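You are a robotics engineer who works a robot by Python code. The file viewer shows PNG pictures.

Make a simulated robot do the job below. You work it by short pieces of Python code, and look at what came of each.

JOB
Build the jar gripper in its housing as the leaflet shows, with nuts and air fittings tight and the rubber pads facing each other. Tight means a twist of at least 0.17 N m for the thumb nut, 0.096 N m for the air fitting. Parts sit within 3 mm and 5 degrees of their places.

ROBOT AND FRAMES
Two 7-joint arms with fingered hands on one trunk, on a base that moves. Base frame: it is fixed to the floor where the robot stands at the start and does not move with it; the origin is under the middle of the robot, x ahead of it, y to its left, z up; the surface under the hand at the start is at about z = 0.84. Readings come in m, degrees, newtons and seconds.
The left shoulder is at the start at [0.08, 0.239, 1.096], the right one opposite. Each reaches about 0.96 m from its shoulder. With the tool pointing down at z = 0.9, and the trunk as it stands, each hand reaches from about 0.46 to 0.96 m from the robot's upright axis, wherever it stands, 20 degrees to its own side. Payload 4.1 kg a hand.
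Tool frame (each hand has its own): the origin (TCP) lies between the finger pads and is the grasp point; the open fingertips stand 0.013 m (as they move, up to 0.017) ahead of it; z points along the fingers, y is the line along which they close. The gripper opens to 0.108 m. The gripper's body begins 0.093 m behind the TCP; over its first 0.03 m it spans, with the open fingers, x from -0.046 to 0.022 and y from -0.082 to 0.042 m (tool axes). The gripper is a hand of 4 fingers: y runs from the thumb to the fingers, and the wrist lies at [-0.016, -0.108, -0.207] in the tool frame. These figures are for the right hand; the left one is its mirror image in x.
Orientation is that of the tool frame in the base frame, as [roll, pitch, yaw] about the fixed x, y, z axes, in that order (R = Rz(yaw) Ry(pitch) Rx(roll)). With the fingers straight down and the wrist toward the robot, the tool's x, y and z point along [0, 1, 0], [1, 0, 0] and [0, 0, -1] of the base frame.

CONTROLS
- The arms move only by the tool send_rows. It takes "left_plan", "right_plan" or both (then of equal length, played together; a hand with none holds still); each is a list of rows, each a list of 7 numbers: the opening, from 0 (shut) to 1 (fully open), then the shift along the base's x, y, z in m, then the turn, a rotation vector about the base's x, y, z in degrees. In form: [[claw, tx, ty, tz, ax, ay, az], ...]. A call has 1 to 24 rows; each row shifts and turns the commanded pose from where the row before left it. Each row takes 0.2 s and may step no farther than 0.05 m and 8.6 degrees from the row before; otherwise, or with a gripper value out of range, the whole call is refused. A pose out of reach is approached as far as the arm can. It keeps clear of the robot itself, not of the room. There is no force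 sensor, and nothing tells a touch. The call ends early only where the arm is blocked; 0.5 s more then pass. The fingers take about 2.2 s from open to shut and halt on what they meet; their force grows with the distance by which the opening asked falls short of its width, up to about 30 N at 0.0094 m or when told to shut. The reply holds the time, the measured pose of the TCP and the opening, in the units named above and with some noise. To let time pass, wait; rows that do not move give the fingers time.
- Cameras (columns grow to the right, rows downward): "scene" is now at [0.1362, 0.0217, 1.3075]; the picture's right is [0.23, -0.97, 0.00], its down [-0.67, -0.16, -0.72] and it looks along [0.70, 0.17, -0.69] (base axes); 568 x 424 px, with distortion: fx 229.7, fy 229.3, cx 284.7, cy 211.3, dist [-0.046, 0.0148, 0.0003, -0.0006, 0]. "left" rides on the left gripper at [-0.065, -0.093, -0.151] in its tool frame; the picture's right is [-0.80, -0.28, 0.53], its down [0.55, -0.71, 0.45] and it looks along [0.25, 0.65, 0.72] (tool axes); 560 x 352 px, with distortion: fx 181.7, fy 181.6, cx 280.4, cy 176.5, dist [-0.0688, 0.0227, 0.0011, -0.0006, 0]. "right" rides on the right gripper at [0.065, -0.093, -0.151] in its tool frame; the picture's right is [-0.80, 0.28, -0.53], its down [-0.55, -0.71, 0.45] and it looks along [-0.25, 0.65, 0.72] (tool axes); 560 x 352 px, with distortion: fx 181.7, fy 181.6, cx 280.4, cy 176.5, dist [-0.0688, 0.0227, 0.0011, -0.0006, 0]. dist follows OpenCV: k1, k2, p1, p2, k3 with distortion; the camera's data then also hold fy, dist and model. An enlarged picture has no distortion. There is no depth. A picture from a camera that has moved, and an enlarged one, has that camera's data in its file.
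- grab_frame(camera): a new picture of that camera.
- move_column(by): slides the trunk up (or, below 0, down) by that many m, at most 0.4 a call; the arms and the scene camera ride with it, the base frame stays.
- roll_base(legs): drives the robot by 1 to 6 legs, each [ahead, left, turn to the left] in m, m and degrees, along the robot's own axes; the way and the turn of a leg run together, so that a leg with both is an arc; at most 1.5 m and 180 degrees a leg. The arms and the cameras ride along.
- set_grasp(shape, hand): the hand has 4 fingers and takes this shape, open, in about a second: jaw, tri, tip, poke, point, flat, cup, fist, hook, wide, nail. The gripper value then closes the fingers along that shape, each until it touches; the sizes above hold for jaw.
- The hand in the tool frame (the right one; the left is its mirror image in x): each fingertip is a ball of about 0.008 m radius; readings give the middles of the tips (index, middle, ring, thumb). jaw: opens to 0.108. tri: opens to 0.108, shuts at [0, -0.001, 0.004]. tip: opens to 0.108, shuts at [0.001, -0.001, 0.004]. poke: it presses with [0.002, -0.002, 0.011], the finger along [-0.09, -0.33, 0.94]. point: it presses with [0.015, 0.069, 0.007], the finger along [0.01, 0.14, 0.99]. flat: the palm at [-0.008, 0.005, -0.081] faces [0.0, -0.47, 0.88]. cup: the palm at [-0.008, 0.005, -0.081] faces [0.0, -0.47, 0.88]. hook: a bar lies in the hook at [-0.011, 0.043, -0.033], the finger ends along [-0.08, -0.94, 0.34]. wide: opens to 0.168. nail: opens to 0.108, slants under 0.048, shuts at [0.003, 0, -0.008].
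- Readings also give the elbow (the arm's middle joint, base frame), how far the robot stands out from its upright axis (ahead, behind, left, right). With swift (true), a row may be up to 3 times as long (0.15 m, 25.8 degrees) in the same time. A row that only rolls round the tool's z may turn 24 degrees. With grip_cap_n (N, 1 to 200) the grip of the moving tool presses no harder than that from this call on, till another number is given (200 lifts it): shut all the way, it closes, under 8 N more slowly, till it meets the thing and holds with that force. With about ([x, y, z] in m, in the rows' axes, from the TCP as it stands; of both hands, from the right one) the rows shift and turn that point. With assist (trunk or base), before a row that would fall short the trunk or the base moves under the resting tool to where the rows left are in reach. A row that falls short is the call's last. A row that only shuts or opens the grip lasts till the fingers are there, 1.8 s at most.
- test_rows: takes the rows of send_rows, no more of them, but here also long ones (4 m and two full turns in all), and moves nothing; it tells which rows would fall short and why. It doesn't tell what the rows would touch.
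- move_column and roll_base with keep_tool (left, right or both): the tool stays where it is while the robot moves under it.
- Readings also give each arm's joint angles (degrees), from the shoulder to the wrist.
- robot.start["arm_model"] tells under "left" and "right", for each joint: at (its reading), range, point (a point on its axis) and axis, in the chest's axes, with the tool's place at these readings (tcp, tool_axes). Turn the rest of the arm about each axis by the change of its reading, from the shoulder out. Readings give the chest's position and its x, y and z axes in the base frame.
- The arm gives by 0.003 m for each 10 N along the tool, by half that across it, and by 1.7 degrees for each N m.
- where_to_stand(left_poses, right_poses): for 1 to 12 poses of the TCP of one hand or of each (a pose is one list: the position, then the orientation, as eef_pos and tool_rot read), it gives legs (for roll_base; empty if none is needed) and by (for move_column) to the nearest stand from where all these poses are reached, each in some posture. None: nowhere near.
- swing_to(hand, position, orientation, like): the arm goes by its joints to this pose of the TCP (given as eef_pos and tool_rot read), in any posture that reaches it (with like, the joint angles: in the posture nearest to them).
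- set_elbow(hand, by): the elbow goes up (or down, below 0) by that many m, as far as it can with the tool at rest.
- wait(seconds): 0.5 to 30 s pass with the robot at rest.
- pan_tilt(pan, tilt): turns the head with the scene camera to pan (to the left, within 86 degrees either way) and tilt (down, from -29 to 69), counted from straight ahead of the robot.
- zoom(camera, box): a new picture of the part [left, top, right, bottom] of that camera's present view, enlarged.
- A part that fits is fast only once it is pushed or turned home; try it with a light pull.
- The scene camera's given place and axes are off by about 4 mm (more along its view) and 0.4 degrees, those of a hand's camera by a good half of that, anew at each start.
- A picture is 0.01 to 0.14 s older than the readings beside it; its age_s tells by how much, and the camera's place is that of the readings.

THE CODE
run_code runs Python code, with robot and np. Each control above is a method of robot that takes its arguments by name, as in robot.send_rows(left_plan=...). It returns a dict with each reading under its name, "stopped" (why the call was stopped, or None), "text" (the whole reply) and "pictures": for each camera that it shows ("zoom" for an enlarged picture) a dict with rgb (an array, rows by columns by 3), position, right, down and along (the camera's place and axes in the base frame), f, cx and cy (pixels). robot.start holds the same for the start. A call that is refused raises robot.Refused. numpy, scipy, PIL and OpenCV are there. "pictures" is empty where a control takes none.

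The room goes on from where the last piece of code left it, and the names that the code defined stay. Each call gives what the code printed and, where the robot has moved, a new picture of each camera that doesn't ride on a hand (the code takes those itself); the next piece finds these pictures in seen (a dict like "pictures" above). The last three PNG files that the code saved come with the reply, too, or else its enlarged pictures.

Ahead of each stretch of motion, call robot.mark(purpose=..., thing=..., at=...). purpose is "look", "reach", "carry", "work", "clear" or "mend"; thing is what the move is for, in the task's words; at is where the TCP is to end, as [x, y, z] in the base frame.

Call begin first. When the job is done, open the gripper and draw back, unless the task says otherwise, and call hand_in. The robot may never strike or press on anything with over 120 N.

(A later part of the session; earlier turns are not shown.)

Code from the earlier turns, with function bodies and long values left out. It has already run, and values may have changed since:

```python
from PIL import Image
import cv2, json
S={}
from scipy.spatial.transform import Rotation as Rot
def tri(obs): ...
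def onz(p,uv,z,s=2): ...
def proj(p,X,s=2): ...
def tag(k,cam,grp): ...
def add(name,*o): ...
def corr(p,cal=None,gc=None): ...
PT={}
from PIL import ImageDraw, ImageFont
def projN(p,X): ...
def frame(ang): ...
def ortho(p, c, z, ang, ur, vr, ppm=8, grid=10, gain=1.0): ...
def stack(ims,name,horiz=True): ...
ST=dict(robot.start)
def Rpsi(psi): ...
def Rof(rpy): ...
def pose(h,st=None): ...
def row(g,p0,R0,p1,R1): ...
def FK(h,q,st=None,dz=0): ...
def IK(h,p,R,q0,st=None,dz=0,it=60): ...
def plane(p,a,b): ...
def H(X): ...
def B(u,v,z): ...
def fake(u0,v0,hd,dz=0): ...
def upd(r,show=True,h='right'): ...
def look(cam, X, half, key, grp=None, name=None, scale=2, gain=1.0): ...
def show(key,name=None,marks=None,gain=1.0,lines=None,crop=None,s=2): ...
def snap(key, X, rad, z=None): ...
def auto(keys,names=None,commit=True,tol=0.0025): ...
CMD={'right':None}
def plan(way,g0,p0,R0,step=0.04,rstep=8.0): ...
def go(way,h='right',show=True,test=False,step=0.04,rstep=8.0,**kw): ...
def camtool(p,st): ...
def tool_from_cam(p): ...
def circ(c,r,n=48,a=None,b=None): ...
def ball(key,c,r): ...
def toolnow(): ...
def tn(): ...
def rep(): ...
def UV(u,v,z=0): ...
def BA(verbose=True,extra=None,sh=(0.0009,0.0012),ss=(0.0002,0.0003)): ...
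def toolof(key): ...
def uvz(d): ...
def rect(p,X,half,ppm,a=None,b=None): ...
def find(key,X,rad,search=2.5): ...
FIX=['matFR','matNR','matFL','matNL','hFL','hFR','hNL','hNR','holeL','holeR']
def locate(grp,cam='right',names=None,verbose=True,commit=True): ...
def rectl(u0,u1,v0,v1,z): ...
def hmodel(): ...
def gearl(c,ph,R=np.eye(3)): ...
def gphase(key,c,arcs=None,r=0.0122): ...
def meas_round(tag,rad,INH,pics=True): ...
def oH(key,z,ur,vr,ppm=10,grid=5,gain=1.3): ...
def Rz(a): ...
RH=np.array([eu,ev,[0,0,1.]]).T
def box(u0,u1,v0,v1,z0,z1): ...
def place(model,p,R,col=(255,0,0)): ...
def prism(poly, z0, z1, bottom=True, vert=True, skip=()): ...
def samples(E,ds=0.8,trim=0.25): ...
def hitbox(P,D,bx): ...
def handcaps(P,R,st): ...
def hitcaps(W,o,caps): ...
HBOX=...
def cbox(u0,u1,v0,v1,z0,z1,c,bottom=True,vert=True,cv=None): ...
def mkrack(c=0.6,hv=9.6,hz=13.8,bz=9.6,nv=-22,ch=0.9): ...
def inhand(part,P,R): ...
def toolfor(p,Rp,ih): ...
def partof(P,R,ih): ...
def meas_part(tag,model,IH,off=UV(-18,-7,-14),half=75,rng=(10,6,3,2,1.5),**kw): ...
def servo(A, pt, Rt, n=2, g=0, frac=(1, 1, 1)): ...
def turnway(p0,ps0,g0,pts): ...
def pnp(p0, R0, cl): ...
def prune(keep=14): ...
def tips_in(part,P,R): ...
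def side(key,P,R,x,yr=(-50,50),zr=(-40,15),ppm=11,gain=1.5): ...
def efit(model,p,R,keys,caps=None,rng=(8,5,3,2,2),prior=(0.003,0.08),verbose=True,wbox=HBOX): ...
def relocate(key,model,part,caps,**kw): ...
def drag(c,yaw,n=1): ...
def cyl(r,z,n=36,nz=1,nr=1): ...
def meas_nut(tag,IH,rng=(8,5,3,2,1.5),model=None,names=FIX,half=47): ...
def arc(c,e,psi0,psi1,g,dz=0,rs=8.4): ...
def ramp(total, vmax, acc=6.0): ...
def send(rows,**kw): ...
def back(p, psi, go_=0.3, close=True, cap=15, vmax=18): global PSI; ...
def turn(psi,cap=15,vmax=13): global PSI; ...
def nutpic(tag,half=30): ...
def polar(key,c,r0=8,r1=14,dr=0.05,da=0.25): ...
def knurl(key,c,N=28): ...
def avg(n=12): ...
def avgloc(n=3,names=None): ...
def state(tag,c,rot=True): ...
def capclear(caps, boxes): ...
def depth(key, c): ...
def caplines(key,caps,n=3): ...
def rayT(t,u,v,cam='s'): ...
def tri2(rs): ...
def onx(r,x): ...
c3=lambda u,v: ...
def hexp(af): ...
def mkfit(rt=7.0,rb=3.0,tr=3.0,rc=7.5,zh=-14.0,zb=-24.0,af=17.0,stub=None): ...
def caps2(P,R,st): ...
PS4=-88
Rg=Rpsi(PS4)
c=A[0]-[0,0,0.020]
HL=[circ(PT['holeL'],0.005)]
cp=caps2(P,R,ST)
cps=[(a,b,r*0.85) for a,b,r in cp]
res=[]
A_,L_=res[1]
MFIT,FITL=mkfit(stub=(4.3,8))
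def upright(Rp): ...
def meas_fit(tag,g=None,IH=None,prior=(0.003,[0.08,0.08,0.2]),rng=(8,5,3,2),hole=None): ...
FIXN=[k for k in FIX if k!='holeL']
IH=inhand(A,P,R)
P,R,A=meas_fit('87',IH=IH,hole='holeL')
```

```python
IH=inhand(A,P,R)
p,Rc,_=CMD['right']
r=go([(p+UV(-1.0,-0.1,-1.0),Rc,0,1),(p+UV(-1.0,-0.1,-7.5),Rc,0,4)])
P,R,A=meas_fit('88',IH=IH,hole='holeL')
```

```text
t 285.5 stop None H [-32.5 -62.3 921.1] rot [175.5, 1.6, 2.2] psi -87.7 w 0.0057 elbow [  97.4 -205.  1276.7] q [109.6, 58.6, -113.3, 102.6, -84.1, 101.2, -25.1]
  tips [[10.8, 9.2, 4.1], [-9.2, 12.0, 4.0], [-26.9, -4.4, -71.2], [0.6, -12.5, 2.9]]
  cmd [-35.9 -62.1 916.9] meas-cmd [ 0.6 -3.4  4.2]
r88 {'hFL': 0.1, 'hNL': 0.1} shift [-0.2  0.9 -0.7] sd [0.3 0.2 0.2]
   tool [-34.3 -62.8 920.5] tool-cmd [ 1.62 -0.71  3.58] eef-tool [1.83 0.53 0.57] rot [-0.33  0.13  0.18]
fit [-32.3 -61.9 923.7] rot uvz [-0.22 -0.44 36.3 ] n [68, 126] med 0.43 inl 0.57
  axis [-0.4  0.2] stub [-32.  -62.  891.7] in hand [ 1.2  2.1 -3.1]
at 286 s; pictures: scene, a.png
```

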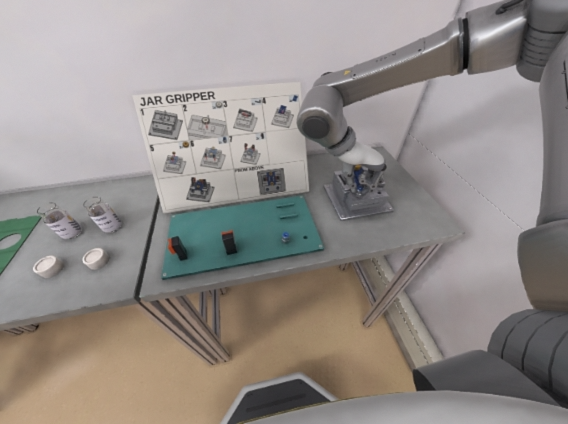

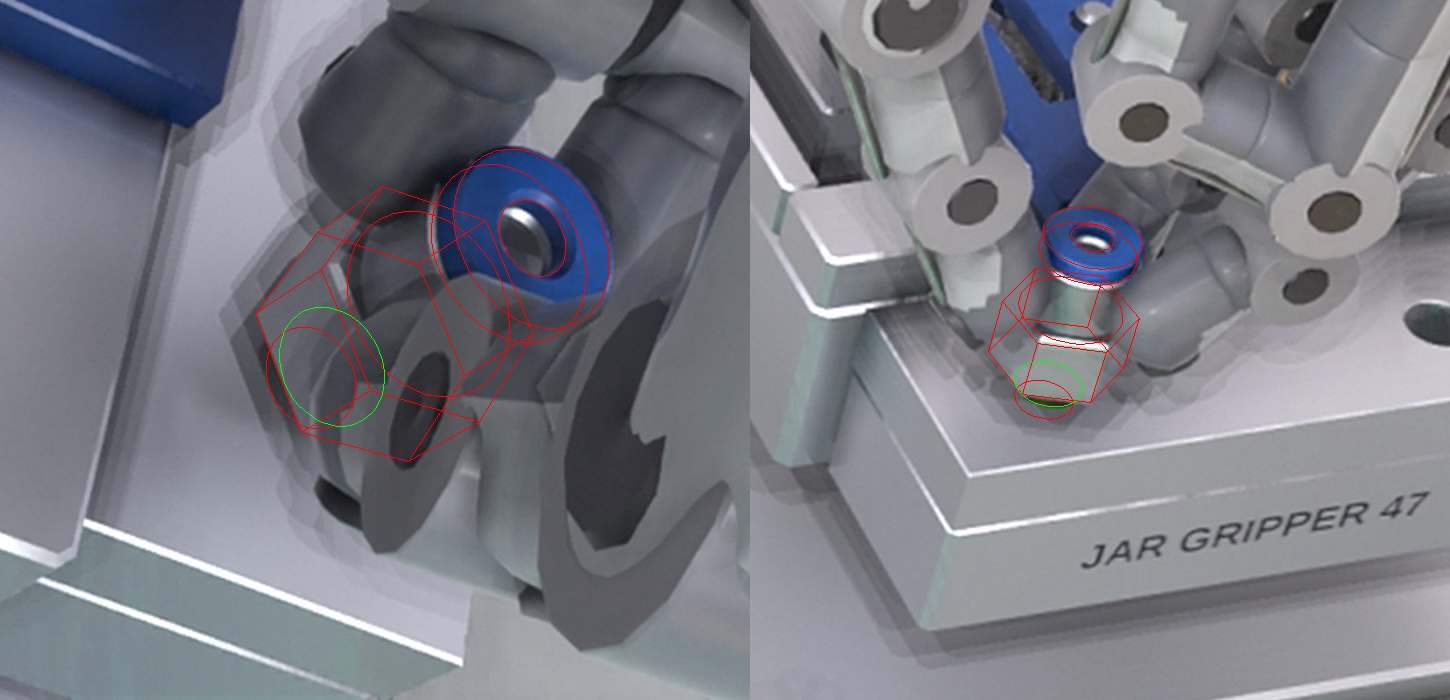

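```python
def dbox(X,lo,hi):return np.linalg.norm(np.maximum(0,np.maximum(np.array(lo)-X,X-np.array(hi))),axis=1)
def dcyl(X,c,r,z0,z1):return np.hypot(np.maximum(0,np.hypot(X[:,0]-c[0],X[:,1]-c[1])-r),np.maximum(0,np.maximum(z0-X[:,2],X[:,2]-z1)))
OB={'nut':lambda X:dcyl(X,(0,-30),12,917.5,927.4),'cover':lambda X:dbox(X,(-24,-40,900),(24,40,911)),'rail':lambda X:dbox(X,(-60,-40,860),(60,40,904.8)),
    'ten':lambda X:np.minimum(dbox(X,(35.6,-7,900),(43.6,7,922.6)),dbox(X,(-43,-7,900),(-35,7,922.6)))}
def Hn(X):return (np.asarray(X)-np.r_[PT['pin'][:2],0])@RH*1000
def clr(P,R,st,ob=None):
    cp=caps2(P,R,st);t=np.array(st['right_fingertips'])*1000
    cp=cp+[(P+R@(t[3]+[-5,-6,8])/1000,P+R@(t[3]+[5,-6,8])/1000,0.002)]
    X=np.concatenate([Hn(a+(b-a)*np.linspace(0,1,8)[:,None]) for a,b,r in cp]);rr=np.repeat([r*1000 for a,b,r in cp],8)
    return {k:round(float((f(X)-rr).min()),1) for k,f in (ob or OB).items()}
c0=B(-32.1,-62.1,0)
def spun(P,R,a,c):
    D=Rz(a);c=np.r_[c[:2],P[2]];return c+D@(P-c),D@R
for a in range(0,-221,-15):print(-88+a,clr(*spun(P,R,a,c0),ST))
stS={'right_fingertips':np.array([[9.8,10.6,3.8],[-9.3,10.7,4.8],[-27,-8,-61],[-0.3,-13,2.9]])/1000}
stO={'right_fingertips':np.array([[9.5,16,3.8],[-9.3,16,4.3],[-27,-8,-61],[-0.8,-17.5,2.9]])/1000}
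print('seated, shut z=917.5 / open z=917.5 / open z=924')
for ps in range(-65,-301,-15):
    print(ps,[min(clr(B(-32.1,-62.1,z),Rpsi(ps),s_).items(),key=lambda x:x[1]) for s_,z in ((stS,917.5),(stO,917.5),(stO,924))])
```

```text
-88 {'nut': 5.8, 'cover': 6.4, 'rail': 9.7, 'ten': 36.4}
-103 {'nut': 12.2, 'cover': 8.9, 'rail': 8.5, 'ten': 30.7}
-118 {'nut': 15.1, 'cover': 11.7, 'rail': 5.1, 'ten': 26.5}
-133 {'nut': 17.6, 'cover': 11.2, 'rail': 2.9, 'ten': 24.2}
-148 {'nut': 13.4, 'cover': 7.6, 'rail': 1.9, 'ten': 23.7}
-163 {'nut': 8.2, 'cover': 4.0, 'rail': 1.9, 'ten': 24.2}
-178 {'nut': 4.8, 'cover': 1.5, 'rail': 1.9, 'ten': 24.1}
-193 {'nut': 3.7, 'cover': 1.4, 'rail': 2.0, 'ten': 24.2}
-208 {'nut': 3.8, 'cover': 1.3, 'rail': 2.9, 'ten': 26.9}
-223 {'nut': 4.2, 'cover': 4.1, 'rail': 5.0, 'ten': 31.6}
-238 {'nut': 4.2, 'cover': 7.9, 'rail': 8.6, 'ten': 36.6}
-253 {'nut': 6.0, 'cover': 11.6, 'rail': 9.4, 'ten': 33.0}
-268 {'nut': 10.1, 'cover': 11.7, 'rail': 7.7, 'ten': 31.4}
-283 {'nut': 15.6, 'cover': 8.1, 'rail': 6.7, 'ten': 26.8}
-298 {'nut': 16.9, 'cover': 5.0, 'rail': 6.3, 'ten': 20.8}
seated, shut z=917.5 / open z=917.5 / open z=924
-65 [('nut', -5.7), ('nut', -6.3), ('nut', -4.0)]
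-80 [('nut', 2.0), ('nut', 2.6), ('nut', 3.2)]
-95 [('cover', 7.4), ('cover', 9.3), ('nut', 10.0)]
-110 [('rail', 6.2), ('rail', 4.3), ('rail', 8.3)]
-125 [('rail', 3.3), ('rail', 0.7), ('rail', 6.5)]
-140 [('rail', 1.6), ('rail', -0.2), ('rail', 6.3)]
-155 [('rail', 1.1), ('rail', -0.2), ('rail', 6.3)]
-170 [('rail', 1.4), ('rail', -0.2), ('cover', 1.7)]
-185 [('rail', 1.0), ('cover', -2.2), ('cover', 0.1)]
-200 [('rail', 1.7), ('cover', -2.0), ('cover', 0.1)]
-215 [('cover', 3.3), ('cover', -0.1), ('cover', 0.8)]
-230 [('nut', 4.8), ('nut', 2.0), ('cover', 4.4)]
-245 [('nut', 4.9), ('nut', 2.6), ('nut', 8.1)]
-260 [('rail', 6.0), ('nut', 5.8), ('nut', 10.6)]
-275 [('rail', 4.1), ('rail', 3.2), ('rail', 8.4)]
-290 [('rail', 2.9), ('rail', 1.5), ('rail', 7.3)]
at 286 s; pictures: none, as the robot has not moved
```

```python
def cone(total,ih,dz=0,cap=15):
    p,Rc,_=CMD['right'];c=p+Rc@ih;w=[];a=0;st=ramp(total,8.4,4.5)
    for i,d in enumerate(st):
        a+=d;D=Rz(a);w.append((c+D@(p-c)+[0,0,dz*a/total],D@Rc,0))
    return go(w,rstep=8.5,grip_cap_n=cap)
robot.mark(purpose='work',thing='air fitting',at=list(map(float,B(-32.1,-62.1,917.5))))
IH=inhand(A,P,R)
r=cone(-187,np.array([0.0009,0.0022,-0.003]),-0.0003);PSI=-275
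print(ST["right joints allow a turn about the tool's z of"])
P,R,A=meas_fit('89',IH=IH,hole='holeL')
```

```text
t 290.8 stop None H [-31.1 -61.7 920.5] rot [175.7, 1.3, 174.7] psi 84.8 w 0.0062 elbow [ 242.5 -365.3 1235.8] q [102.2, 91.3, -122.6, 108.2, -29.3, 38.7, 100.8]
  tips [[9.7, 7.8, 5.4], [-8.7, 10.9, 4.0], [-26.9, -4.4, -71.2], [0.6, -12.5, 2.9]]
  cmd [-31.6 -61.1 916.6] meas-cmd [-0.4 -0.6  3.9]
[30.0, -310.0]
r89 {'matNR': 0.2, 'matFL': 0.8, 'matNL': 0.5, 'hFR': 1.2, 'hNL': 0.6, 'hNR': 1.0, 'holeR': 1.5} shift [-0.3  0.7 -0. ] sd [0.2 0.2 0.1]
   tool [-30.1 -61.5 920.2] tool-cmd [ 1.58 -0.32  3.59] eef-tool [-1.06 -0.19  0.26] rot [ 0.05  0.14 -0.23]
fit [-32.1 -61.7 923.4] rot uvz [  -1.51    0.6  -152.54] n [56, 110] med 0.4 inl 0.7
  axis [0.6 1.5] stub [-32.4 -62.6 891.4] in hand [ 0.8  2.1 -3. ]
at 291 s; pictures: scene, a.png
```

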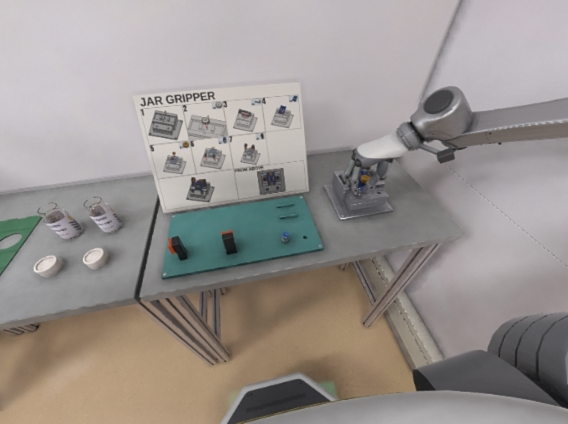

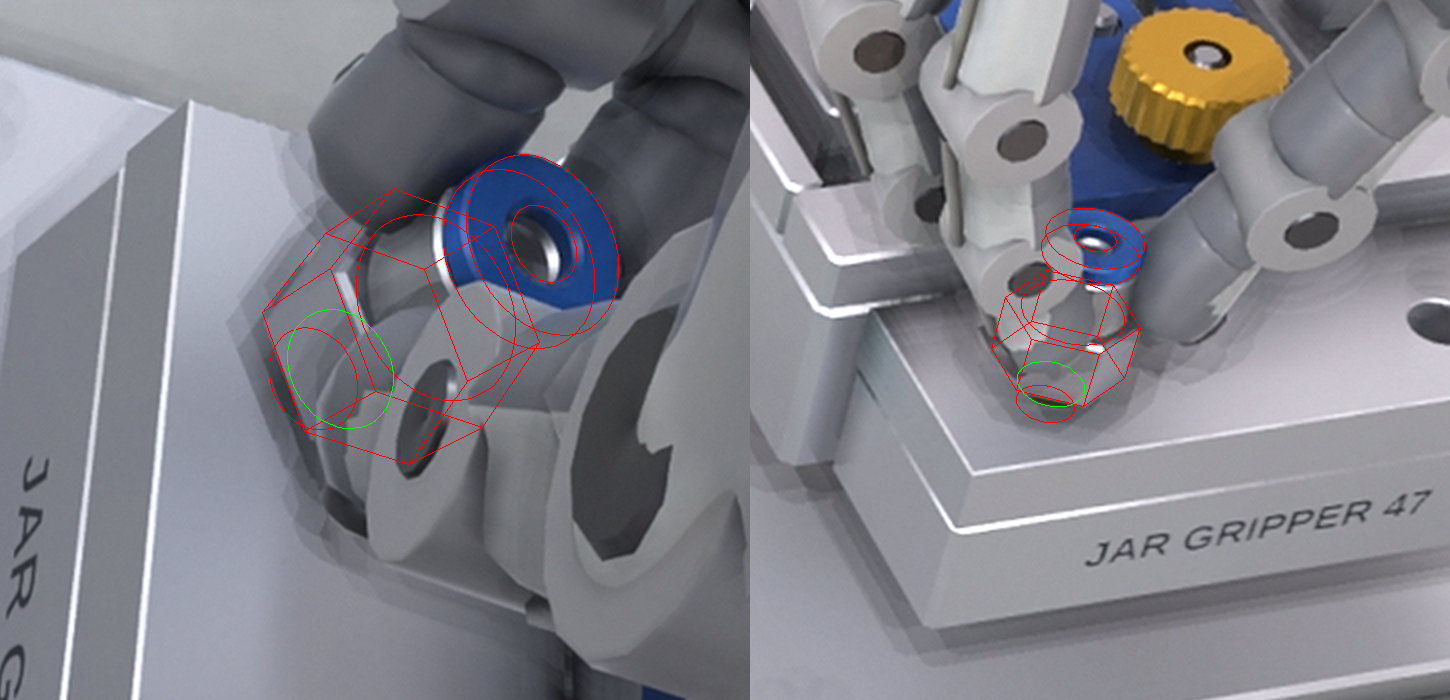

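```python
IH=inhand(A,P,R)
p,Rc,_=CMD['right']
r=go([(p+[0,0,0.0038],Rc,0,2)])
P,R,A=meas_fit('90',g=A,hole='holeL')
```

```text
t 291.7 stop None H [-29.2 -63.3 921.6] rot [175.8, 1.1, 174.9] psi 85.0 w 0.0056 elbow [ 242.3 -365.6 1233.1] q [102.4, 91.4, -122.6, 108.3, -29.5, 39.0, 100.9]
  tips [[9.8, 9.1, 5.3], [-9.1, 11.7, 3.8], [-26.9, -4.4, -71.2], [0.9, -11.1, 2.6]]
  cmd [-31.6 -61.1 920.4] meas-cmd [-1.6 -2.8  1.2]
r90 {'matNR': 0.7, 'matFL': 1.1, 'matNL': 0.6, 'hFR': 0.6, 'hNL': 0.6, 'hNR': 0.7, 'holeR': 2.2} shift [ 0.6  0.3 -0. ] sd [0.2 0.2 0.1]
   tool [-29.5 -61.5 920.8] tool-cmd [ 2.17 -0.39  0.36] eef-tool [ 0.25 -1.75  0.79] rot [-0.02  0.23 -0.01]
fit [-32.1 -61.6 923.4] rot uvz [  -1.62    0.44 -151.04] n [59, 112] med 0.39 inl 0.65
  axis [0.4 1.6] stub [-32.3 -62.5 891.4] in hand [ 0.7  2.7 -2.4]
at 292 s; pictures: scene, a.png
```

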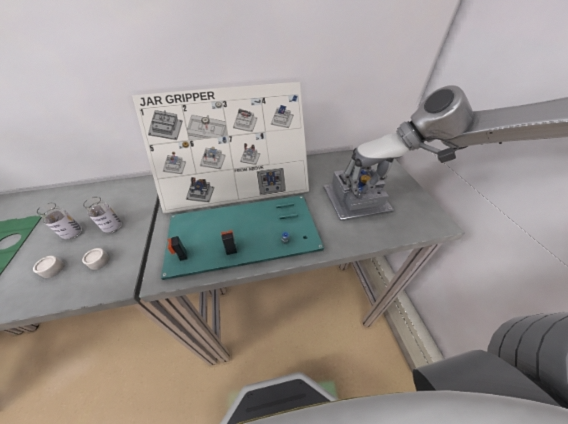

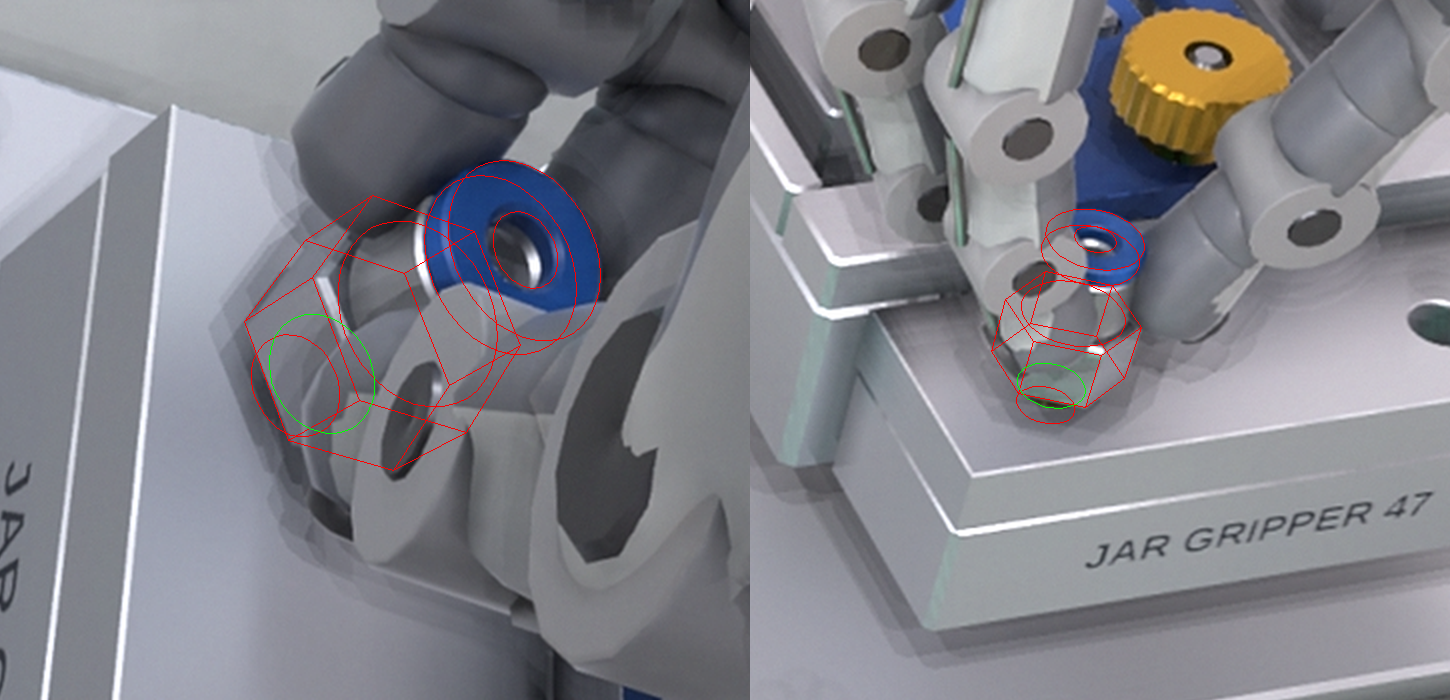

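```python
def back2(p,psi,g=0.2,lift=0.009,cap=15,vmax=18):
    global PSI
    p0,R0,g0=CMD['right'];rows=[[g,0,0,0,0,0,0]] if g0<g else []
    ph=np.r_[p[:2],p[2]+lift];pm=(p0+ph)/2
    rv=Rot.from_matrix(Rpsi(PSI+4)@R0.T).as_rotvec(degrees=True)
    rows+=[[g,*(pm-p0),*rv],[g,*(ph-pm),0,0,8.4]]
    T=psi-PSI-4-8.4-8.4-4;n=int(np.ceil((T-26)/vmax));rows+=[[g,0,0,0,0,0,a] for a in [13]+[(T-26)/n]*n+[13]]
    rows+=[[g,0,0,-lift/2,0,0,8.4],[g,0,0,-lift/2,0,0,4],[g,0,0,0,0,0,0],[0,0,0,0,0,0,0]]
    r=send(rows,grip_cap_n=cap);PSI=psi;CMD['right']=(p,Rpsi(psi),0);upd(r)
PSI=-275
def vert(A,a=0):return (A[0],Rz(a)@upright(A[1]))
VP=(0.002,[0.01,0.01,0.25])
back2(B(-33.5,-61.6,919.1),-86)
P,R,A=meas_fit('91',g=vert(A),prior=VP,hole='holeL');show('s91',s=1)
im0=Image.open('a.png').copy()
turn(-278)
P,R,A=meas_fit('92',g=vert(A,-190),prior=VP,hole='holeL');im0.save('b.png')
```

```text
t 297.4 stop None H [-31.7 -62.8 922.1] rot [179.8, 0.2, 3.6] psi -86.4 w 0.0069 elbow [ 117.  -216.9 1276. ] q [109.7, 62.0, -112.3, 105.0, -85.1, 98.0, -26.1]
  tips [[9.3, 8.8, 4.0], [-9.8, 8.7, 4.9], [-27.2, -8.1, -63.9], [0.7, -13.2, 2.6]]
r91 {'hFL': 0.3, 'hNL': 0.4} shift [-0.   1.   0.9] sd [0.3 0.2 0.2]
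   tool [-32.7 -63.1 921.2] tool-cmd [ 0.79 -1.47  2.07] eef-tool [1.05 0.31 0.93] rot [-0.27  0.12 -0.4 ]
fit [-32.  -61.9 923.4] rot uvz [  -0.21    0.06 -150.43] n [58, 124] med 0.5 inl 0.61
  axis [0.1 0.2] stub [-32.1 -62.  891.4] in hand [ 1.3  0.5 -2.2]
t 301.3 stop None H [-30.8 -61.6 921.1] rot [-180.0, 0.0, 172.0] psi 82.0 w 0.0069 elbow [ 234.2 -356.8 1247.7] q [104.9, 89.5, -123.7, 107.5, -35.5, 39.5, 110.7]
  tips [[10.6, 8.8, 3.9], [-9.8, 8.7, 4.9], [-26.7, -3.4, -71.3], [0.7, -13.2, 2.6]]
r92 {'matNR': 0.3, 'hFR': 1.2, 'hNL': 0.1, 'hNR': 0.9, 'holeR': 1.0} shift [ 1.  -0.6  0. ] sd [0.2 0.2 0.1]
   tool [-30.9 -60.7 921. ] tool-cmd [2.61 0.87 1.94] eef-tool [ 0.09 -0.89  0.06] rot [-0.2   0.17 -0.01]
fit [-32.1 -61.9 923. ] rot uvz [-0.26 -0.06 21.53] n [66, 117] med 0.49 inl 0.6
  axis [-0.1  0.3] stub [-32.1 -62.  891. ] in hand [ 1.5  0.8 -1.9]
at 301 s; pictures: scene, a.png, b.png
```

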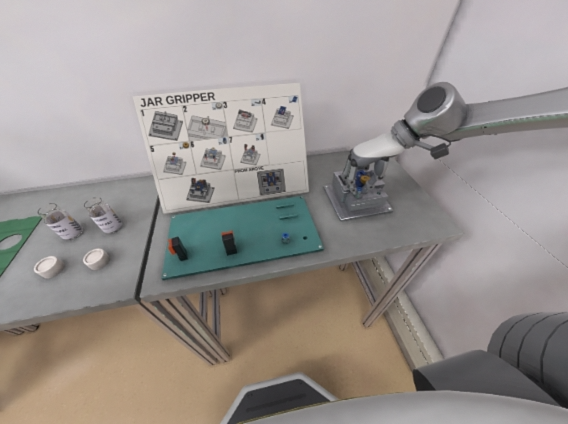

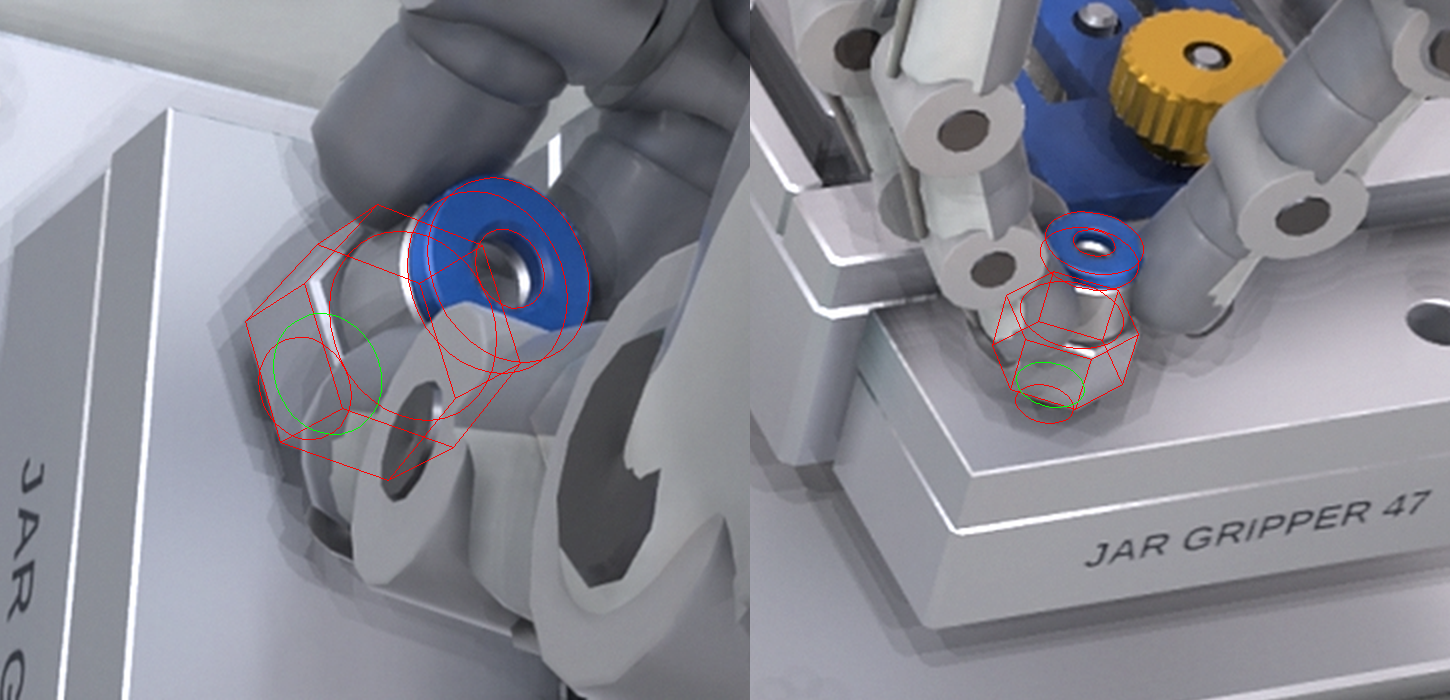

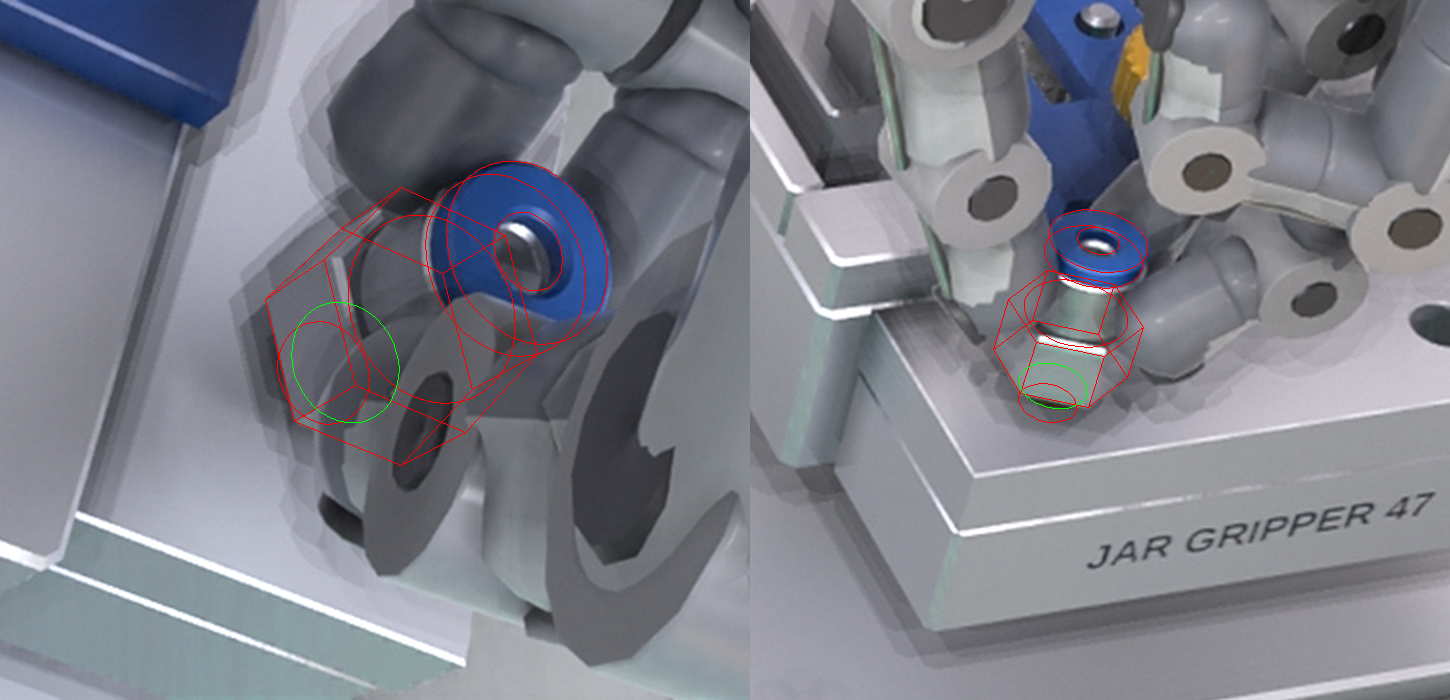

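```python
import io,contextlib
def yawof(A):return Rot.from_matrix(RH.T@A[1]).as_euler('zyx',degrees=True)[0]
TAG=[93]
def fstroke(uv,psi0,psi1,hole,cap=15,dz=-4.3):
    global A,P,R
    with contextlib.redirect_stdout(io.StringIO()) as f:
        y0=yawof(A);z0=A[0][2]*1000
        back2(B(*uv,z0+dz),psi0,cap=cap);w0=ST['right_grip_width']
        turn(psi1,cap=cap)
        P,R,A=meas_fit(str(TAG[0]),g=vert(A,psi1-psi0+4),prior=VP,hole=hole);TAG[0]+=1
    d=(yawof(A)-y0-(psi1-psi0)+180)%360-180;lag=Rot.from_matrix(R@CMD['right'][1].T).as_rotvec(degrees=True)[2]
    print('t',ST['time'],'top',H(A[0]),'slip',round(d,1),'lag',round(lag,2),'tool-cmd',uvz(P-CMD['right'][0]),'w',w0,ST['right_grip_width'],'elbow',H(ST['right_elbow'])[0],'inhand',(1000*R.T@(A[0]-P)).round(1))
    return abs(d-4)<9 and A[0][2]*1000<z0-0.1
for i in range(3):
    if not fstroke((-33.7,-61.7),-86,-278,'holeL'):break
```

```text
t 310.6 top [-32.1 -61.8 922.3] slip 3.9 lag -0.21 tool-cmd [2.82 2.07 2.59] w 0.0069 0.0046 elbow 237.3 inhand [ 2.5  0.4 -1. ]
t 320.2 top [-32.2 -61.9 921.9] slip -7.2 lag -0.07 tool-cmd [2.44 0.12 2.65] w 0.0075 0.0075 elbow 237.0 inhand [ 0.6  0.8 -1.3]
at 320 s; pictures: scene, a.png
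```

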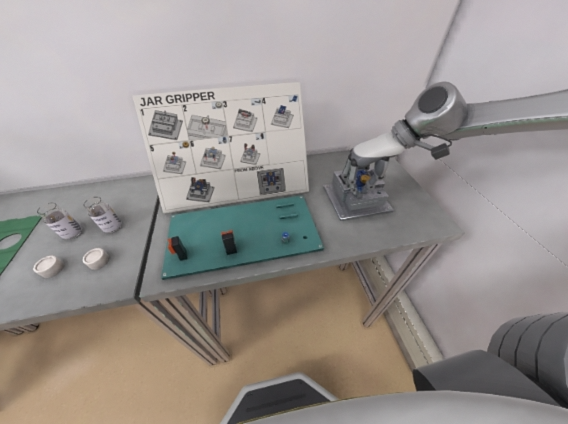

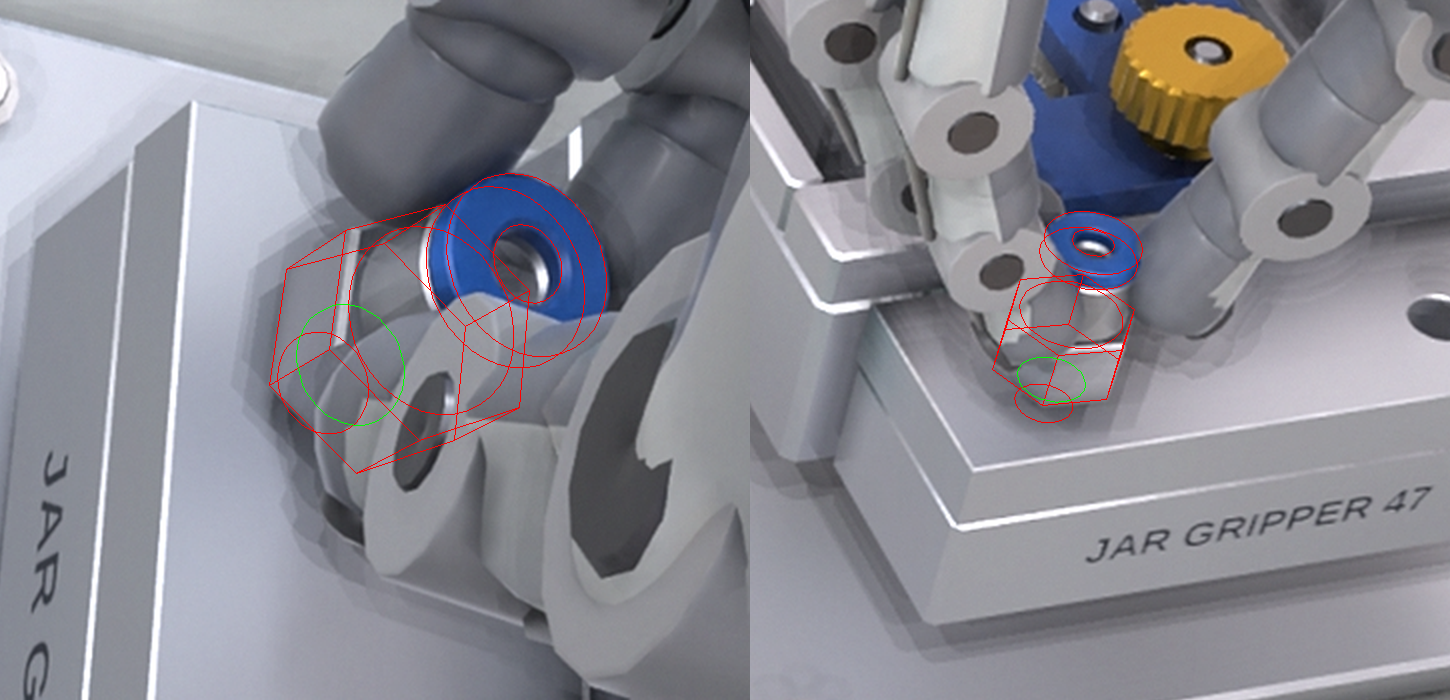

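```python
for i in range(3):
    z0=A[0][2];fstroke((-33.9,-61.7),-86,-278,'holeL',dz=-4.6)
    if A[0][2]>z0-0.00015:break
```

```text
t 330.0 top [-32.1 -61.9 921.3] slip 0.2 lag -0.15 tool-cmd [3.22 0.85 2.24] w 0.0074 0.0076 elbow 237.2 inhand [ 1.4  1.  -1.8]
t 339.3 top [-32.  -61.8 920.8] slip 0.9 lag -0.09 tool-cmd [3.17 0.4  2.6 ] w 0.0081 0.0062 elbow 238.0 inhand [ 0.9  1.1 -1.5]
t 349.0 top [-32.2 -62.1 920.7] slip 3.4 lag -0.07 tool-cmd [3.46 1.37 2.52] w 0.0083 0.0068 elbow 239.3 inhand [ 2.2  1.  -2. ]
at 349 s; pictures: scene, a.png
```

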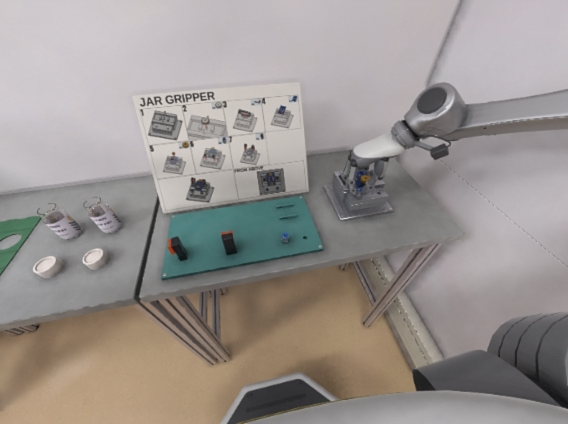

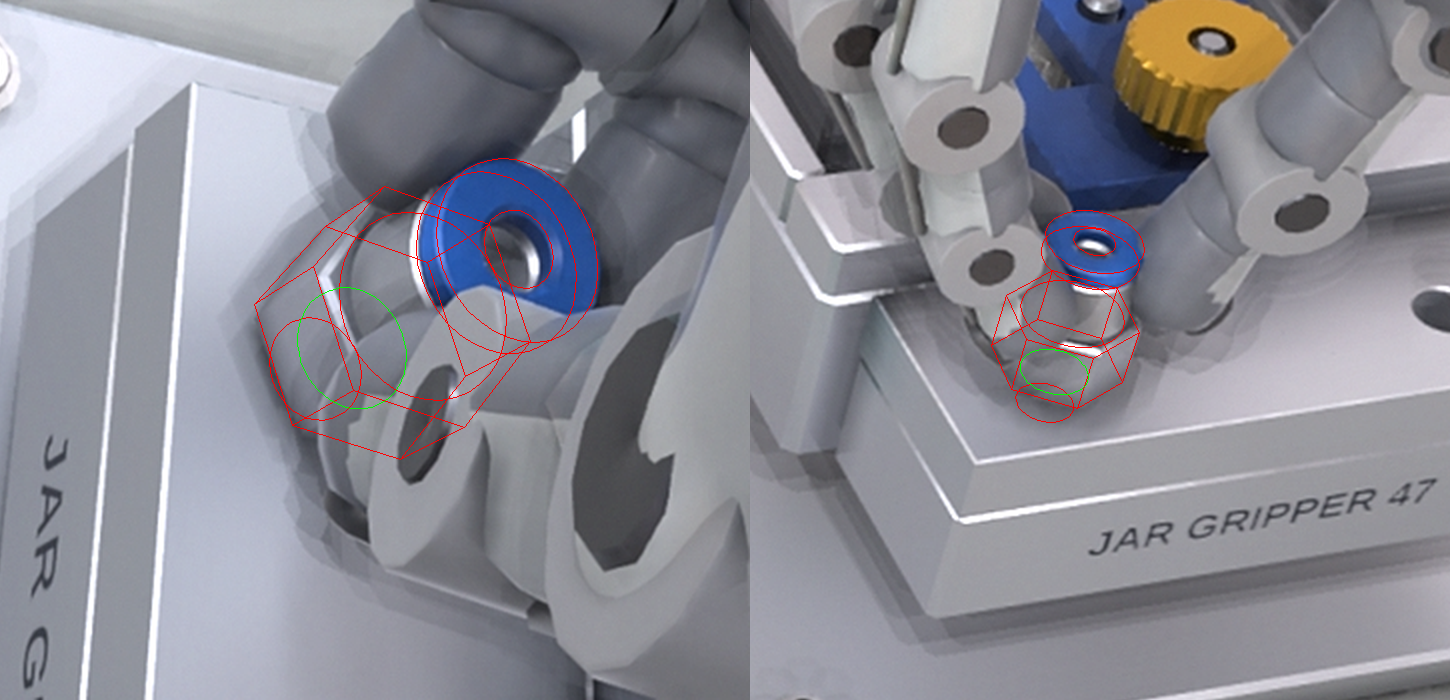

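```python
def fturn(psi1,hole,cap=30,vmax=11,exp=1.0):
    global A,P,R
    with contextlib.redirect_stdout(io.StringIO()) as f:
        y0=yawof(A);psi0=PSI
        turn(psi1,cap=cap,vmax=vmax)
        best=None
        P,R,A=meas_fit(str(TAG[0]),g=vert(A,(psi1-psi0)*exp),prior=VP,hole=hole);TAG[0]+=1
    d=(yawof(A)-y0-(psi1-psi0)+180)%360-180;lag=Rot.from_matrix(R@CMD['right'][1].T).as_rotvec(degrees=True)[2]
    rl=Rot.from_matrix(pose('right')[1]@CMD['right'][1].T).as_rotvec(degrees=True)[2]
    print('t',ST['time'],'psi',psi1,'top',H(A[0]),'yaw',round(yawof(A),1),'slip',round(d,1),'lag',round(lag,2),round(rl,2),'tool-cmd',uvz(P-CMD['right'][0]),'w',ST['right_grip_width'],'inhand',(1000*R.T@(A[0]-P)).round(1),(1000*np.array(ST['right_fingertips'])[[0,1,3]]).round(1).tolist())
    print([l for l in f.getvalue().split('\n') if l.startswith('fit')]);return d
back2(B(-34.0,-61.7,915.8),-86,cap=25)
P,R,A=meas_fit(str(TAG[0]),g=vert(A),prior=VP,hole='holeL');TAG[0]+=1
Image.open('a.png').save('b.png')
d=fturn(-186,'holeL',cap=25)
```

```text
t 354.7 stop None H [-33.3 -63.8 919.3] rot [179.5, 0.3, 4.3] psi -85.7 w 0.0022 elbow [ 114.7 -217.  1273.1] q [109.0, 61.8, -111.8, 105.2, -85.7, 98.0, -26.2]
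  tips [[12.4, 6.9, 4.2], [-5.5, 11.6, 5.3], [-26.7, -7.9, -64.6], [0.0, -11.9, 2.9]]
r98 {'hFL': 0.1, 'hNL': 0.4, 'holeR': 0.3} shift [-0.3 -0.3  0.7] sd [0.2 0.2 0.2]
   tool [-33.3 -64.5 918.5] tool-cmd [ 0.66 -2.83  2.73] eef-tool [0.01 0.7  0.77] rot [-0.36  0.24  0.21]
fit [-32.2 -61.8 920.7] rot uvz [  0.     0.1  145.59] n [51, 104] med 0.71 inl 0.48
  axis [ 0.1 -0. ] stub [-32.3 -61.8 888.7] in hand [ 2.8  0.7 -2.1]
t 357.4 psi -186 top [-32.4 -62.1 920. ] yaw 43.6 slip -2.0 lag 0.15 0.1 tool-cmd [-1.47  1.48  2.45] w 0.001 inhand [ 3.5  0.9 -1.7] [[10.7, 8.3, 5.6], [-7.2, 10.1, 5.2], [0.0, -11.9, 2.9]]
['fit [-32.4 -62.1 920. ] rot uvz [-0.11 -0.03 43.63] n [54, 17] med 0.62 inl 0.54']
at 357 s; pictures: scene, b.png, a.png
```

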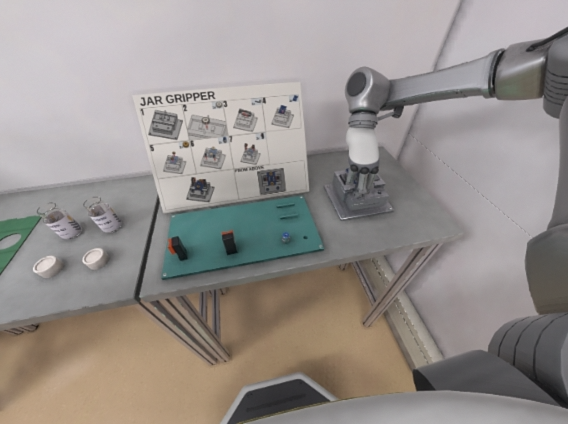

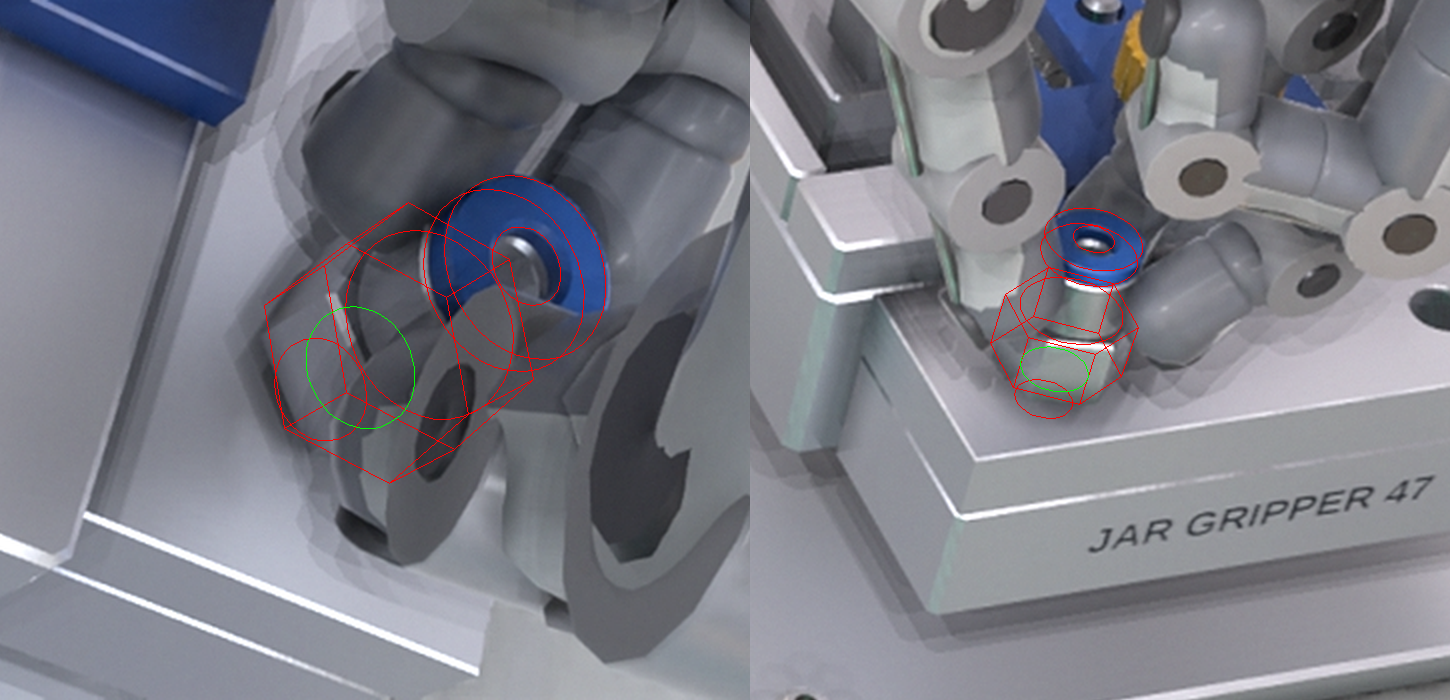

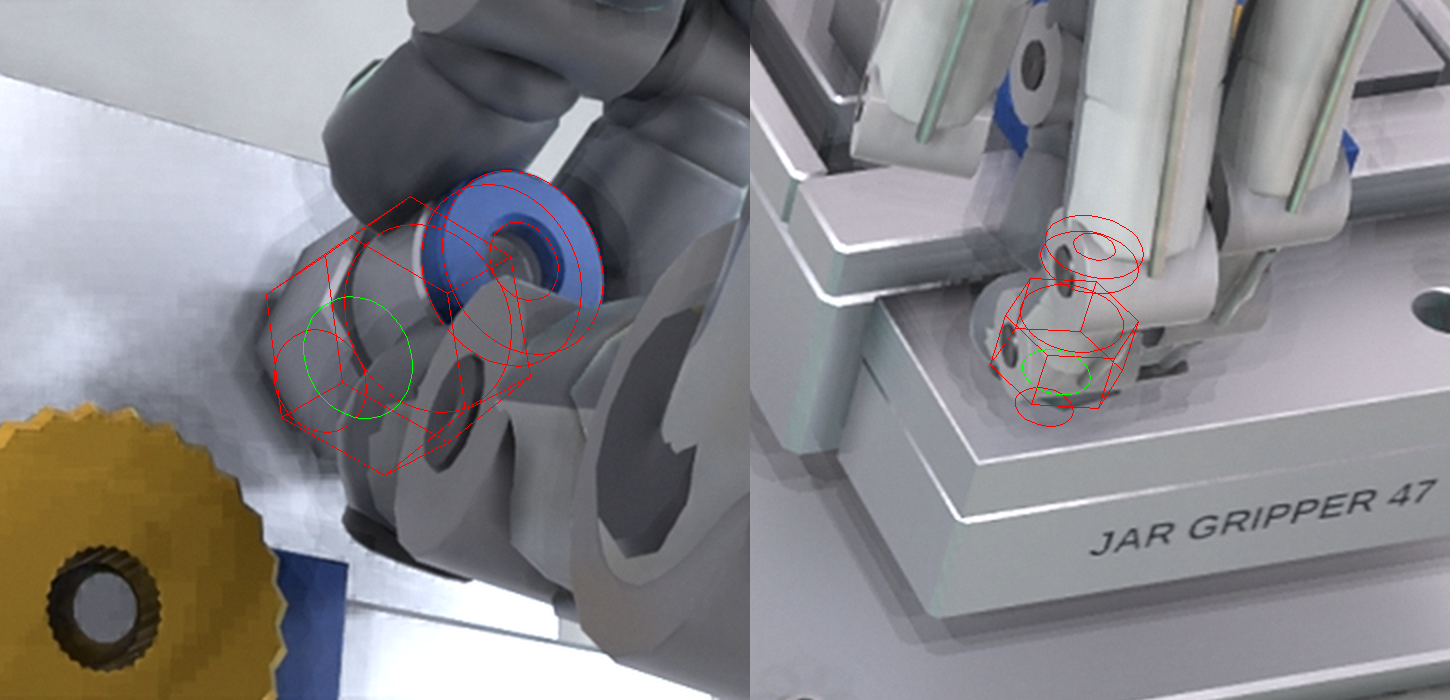

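```python
HEXS=samples(prism(hexp(17.0),-24,-14.0),0.4)
def hexscan(tag,c,cams='rs'):
    P_,R_=toolof('r'+tag+'_f');cp=[(a,b,r*0.95) for a,b,r in caps2(P_,R_,S['r'+tag]['st'])];Pm,Tm,N1,N2=HEXS;out=[]
    for cam in cams:
        key=cam+tag;q=corr(S[key]);im=cv2.GaussianBlur(np.log(S[key]['rgb'].astype(np.float32).mean(2)+10),(0,0),1.0);sc=[]
        for y in range(60):
            Rm=RH@Rz(y);W=c+Pm@Rm.T/1000;D=q['position']-W;D/=np.linalg.norm(D,axis=1)[:,None];Dl=D@Rm
            vis=((Dl*N1).sum(1)>0.08)|((Dl*N2).sum(1)>0.08);vis&=~hitcaps(W,q['position'],cp+[(c-[0,0,0.007],c-[0,0,0.0071],0.0075),(c,c-[0,0,0.001],0.005)])
            m=projN(q,W);t=projN(q,W+Tm@Rm.T*1e-4)-m;t/=np.linalg.norm(t,axis=1)[:,None];n=np.stack([-t[:,1],t[:,0]],1)
            def sm(o):p=(m+o*n).astype(np.float32);return cv2.remap(im,p[None,:,0],p[None,:,1],cv2.INTER_LINEAR)[0]
            g=np.max([np.abs(sm(o+1)-sm(o-1)) for o in (-1,0,1)],0)
            sc.append(np.sqrt(g[vis]).mean() if vis.sum()>8 else 0)
        out.append(np.array(sc))
    return out
for tag,z in (('92',923.0),('94',921.9),('96',920.9),('97',920.4),('98',920.4),('99',920.1)):
    o=hexscan(tag,B(-32.1,-61.9,z));print(tag,[(int(s.argmax()),round(float(s.max()/max(1e-6,np.median(s))),2)) for s in o],int((o[0]+o[1]).argmax()))
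ims=[oH('r'+t,906.3,(-47,-17),(-77,-47),ppm=14,grid=500,gain=1.6) for t in ('97','98','99')]
stack(ims,'a.png')
```

```text
92 [(18, 1.37), (27, 1.05)] 18
94 [(55, 1.16), (52, 1.16)] 52
96 [(26, 1.14), (36, 1.1)] 28
97 [(18, 1.12), (35, 1.08)] 26
98 [(42, 1.14), (40, 1.11)] 40
99 [(9, 1.1), (20, 500660.96)] 20
at 357 s; pictures: a.png
```

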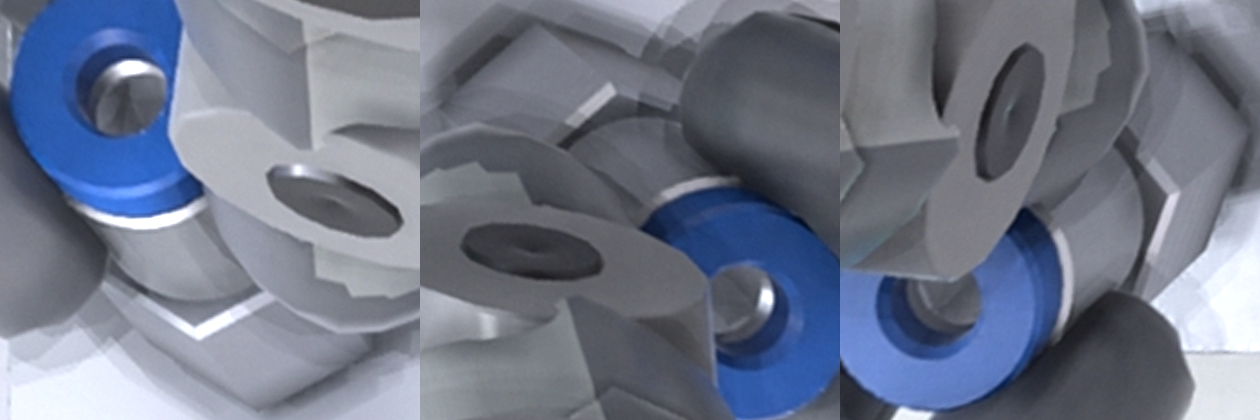

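```python
def hexview(tags,uv,ztop,name='b.png'):
    ims=[]
    for t in tags:
        im=oH('r'+t,ztop-13.7,(uv[0]-15,uv[0]+15),(uv[1]-15,uv[1]+15),ppm=14,grid=500,gain=1.6);d=ImageDraw.Draw(im)
        for a in range(0,360,10):
            c,s=np.cos(np.radians(a)),-np.sin(np.radians(a));d.line([210+c*142,210+s*142,210+c*(158 if a%60 else 175),210+s*(158 if a%60 else 175)],fill=(255,0,0) if a%60 else (255,255,0))
        d.text((4,4),t,fill=(255,255,0));ims.append(im)
    stack(ims,name)
t0=str(TAG[0]-1)
d=fturn(-230,'holeL',cap=25,vmax=9)
hexview([t0,str(TAG[0]-1)],(-32.1,-61.9),920.0)
```

```text
t 359.1 psi -230 top [-32.3 -62.3 920.4] yaw -9.9 slip -9.5 lag 0.47 0.4 tool-cmd [0.65 3.26 2.92] w 0.0011 inhand [ 3.9  0.9 -1.7] [[11.1, 8.1, 4.2], [-6.0, 10.8, 4.7], [0.0, -11.9, 2.9]]
['fit [-32.3 -62.3 920.4] rot uvz [-0.19 -0.05 -9.85] n [62, 30] med 0.58 inl 0.6']
at 359 s; pictures: scene, a.png, b.png
```

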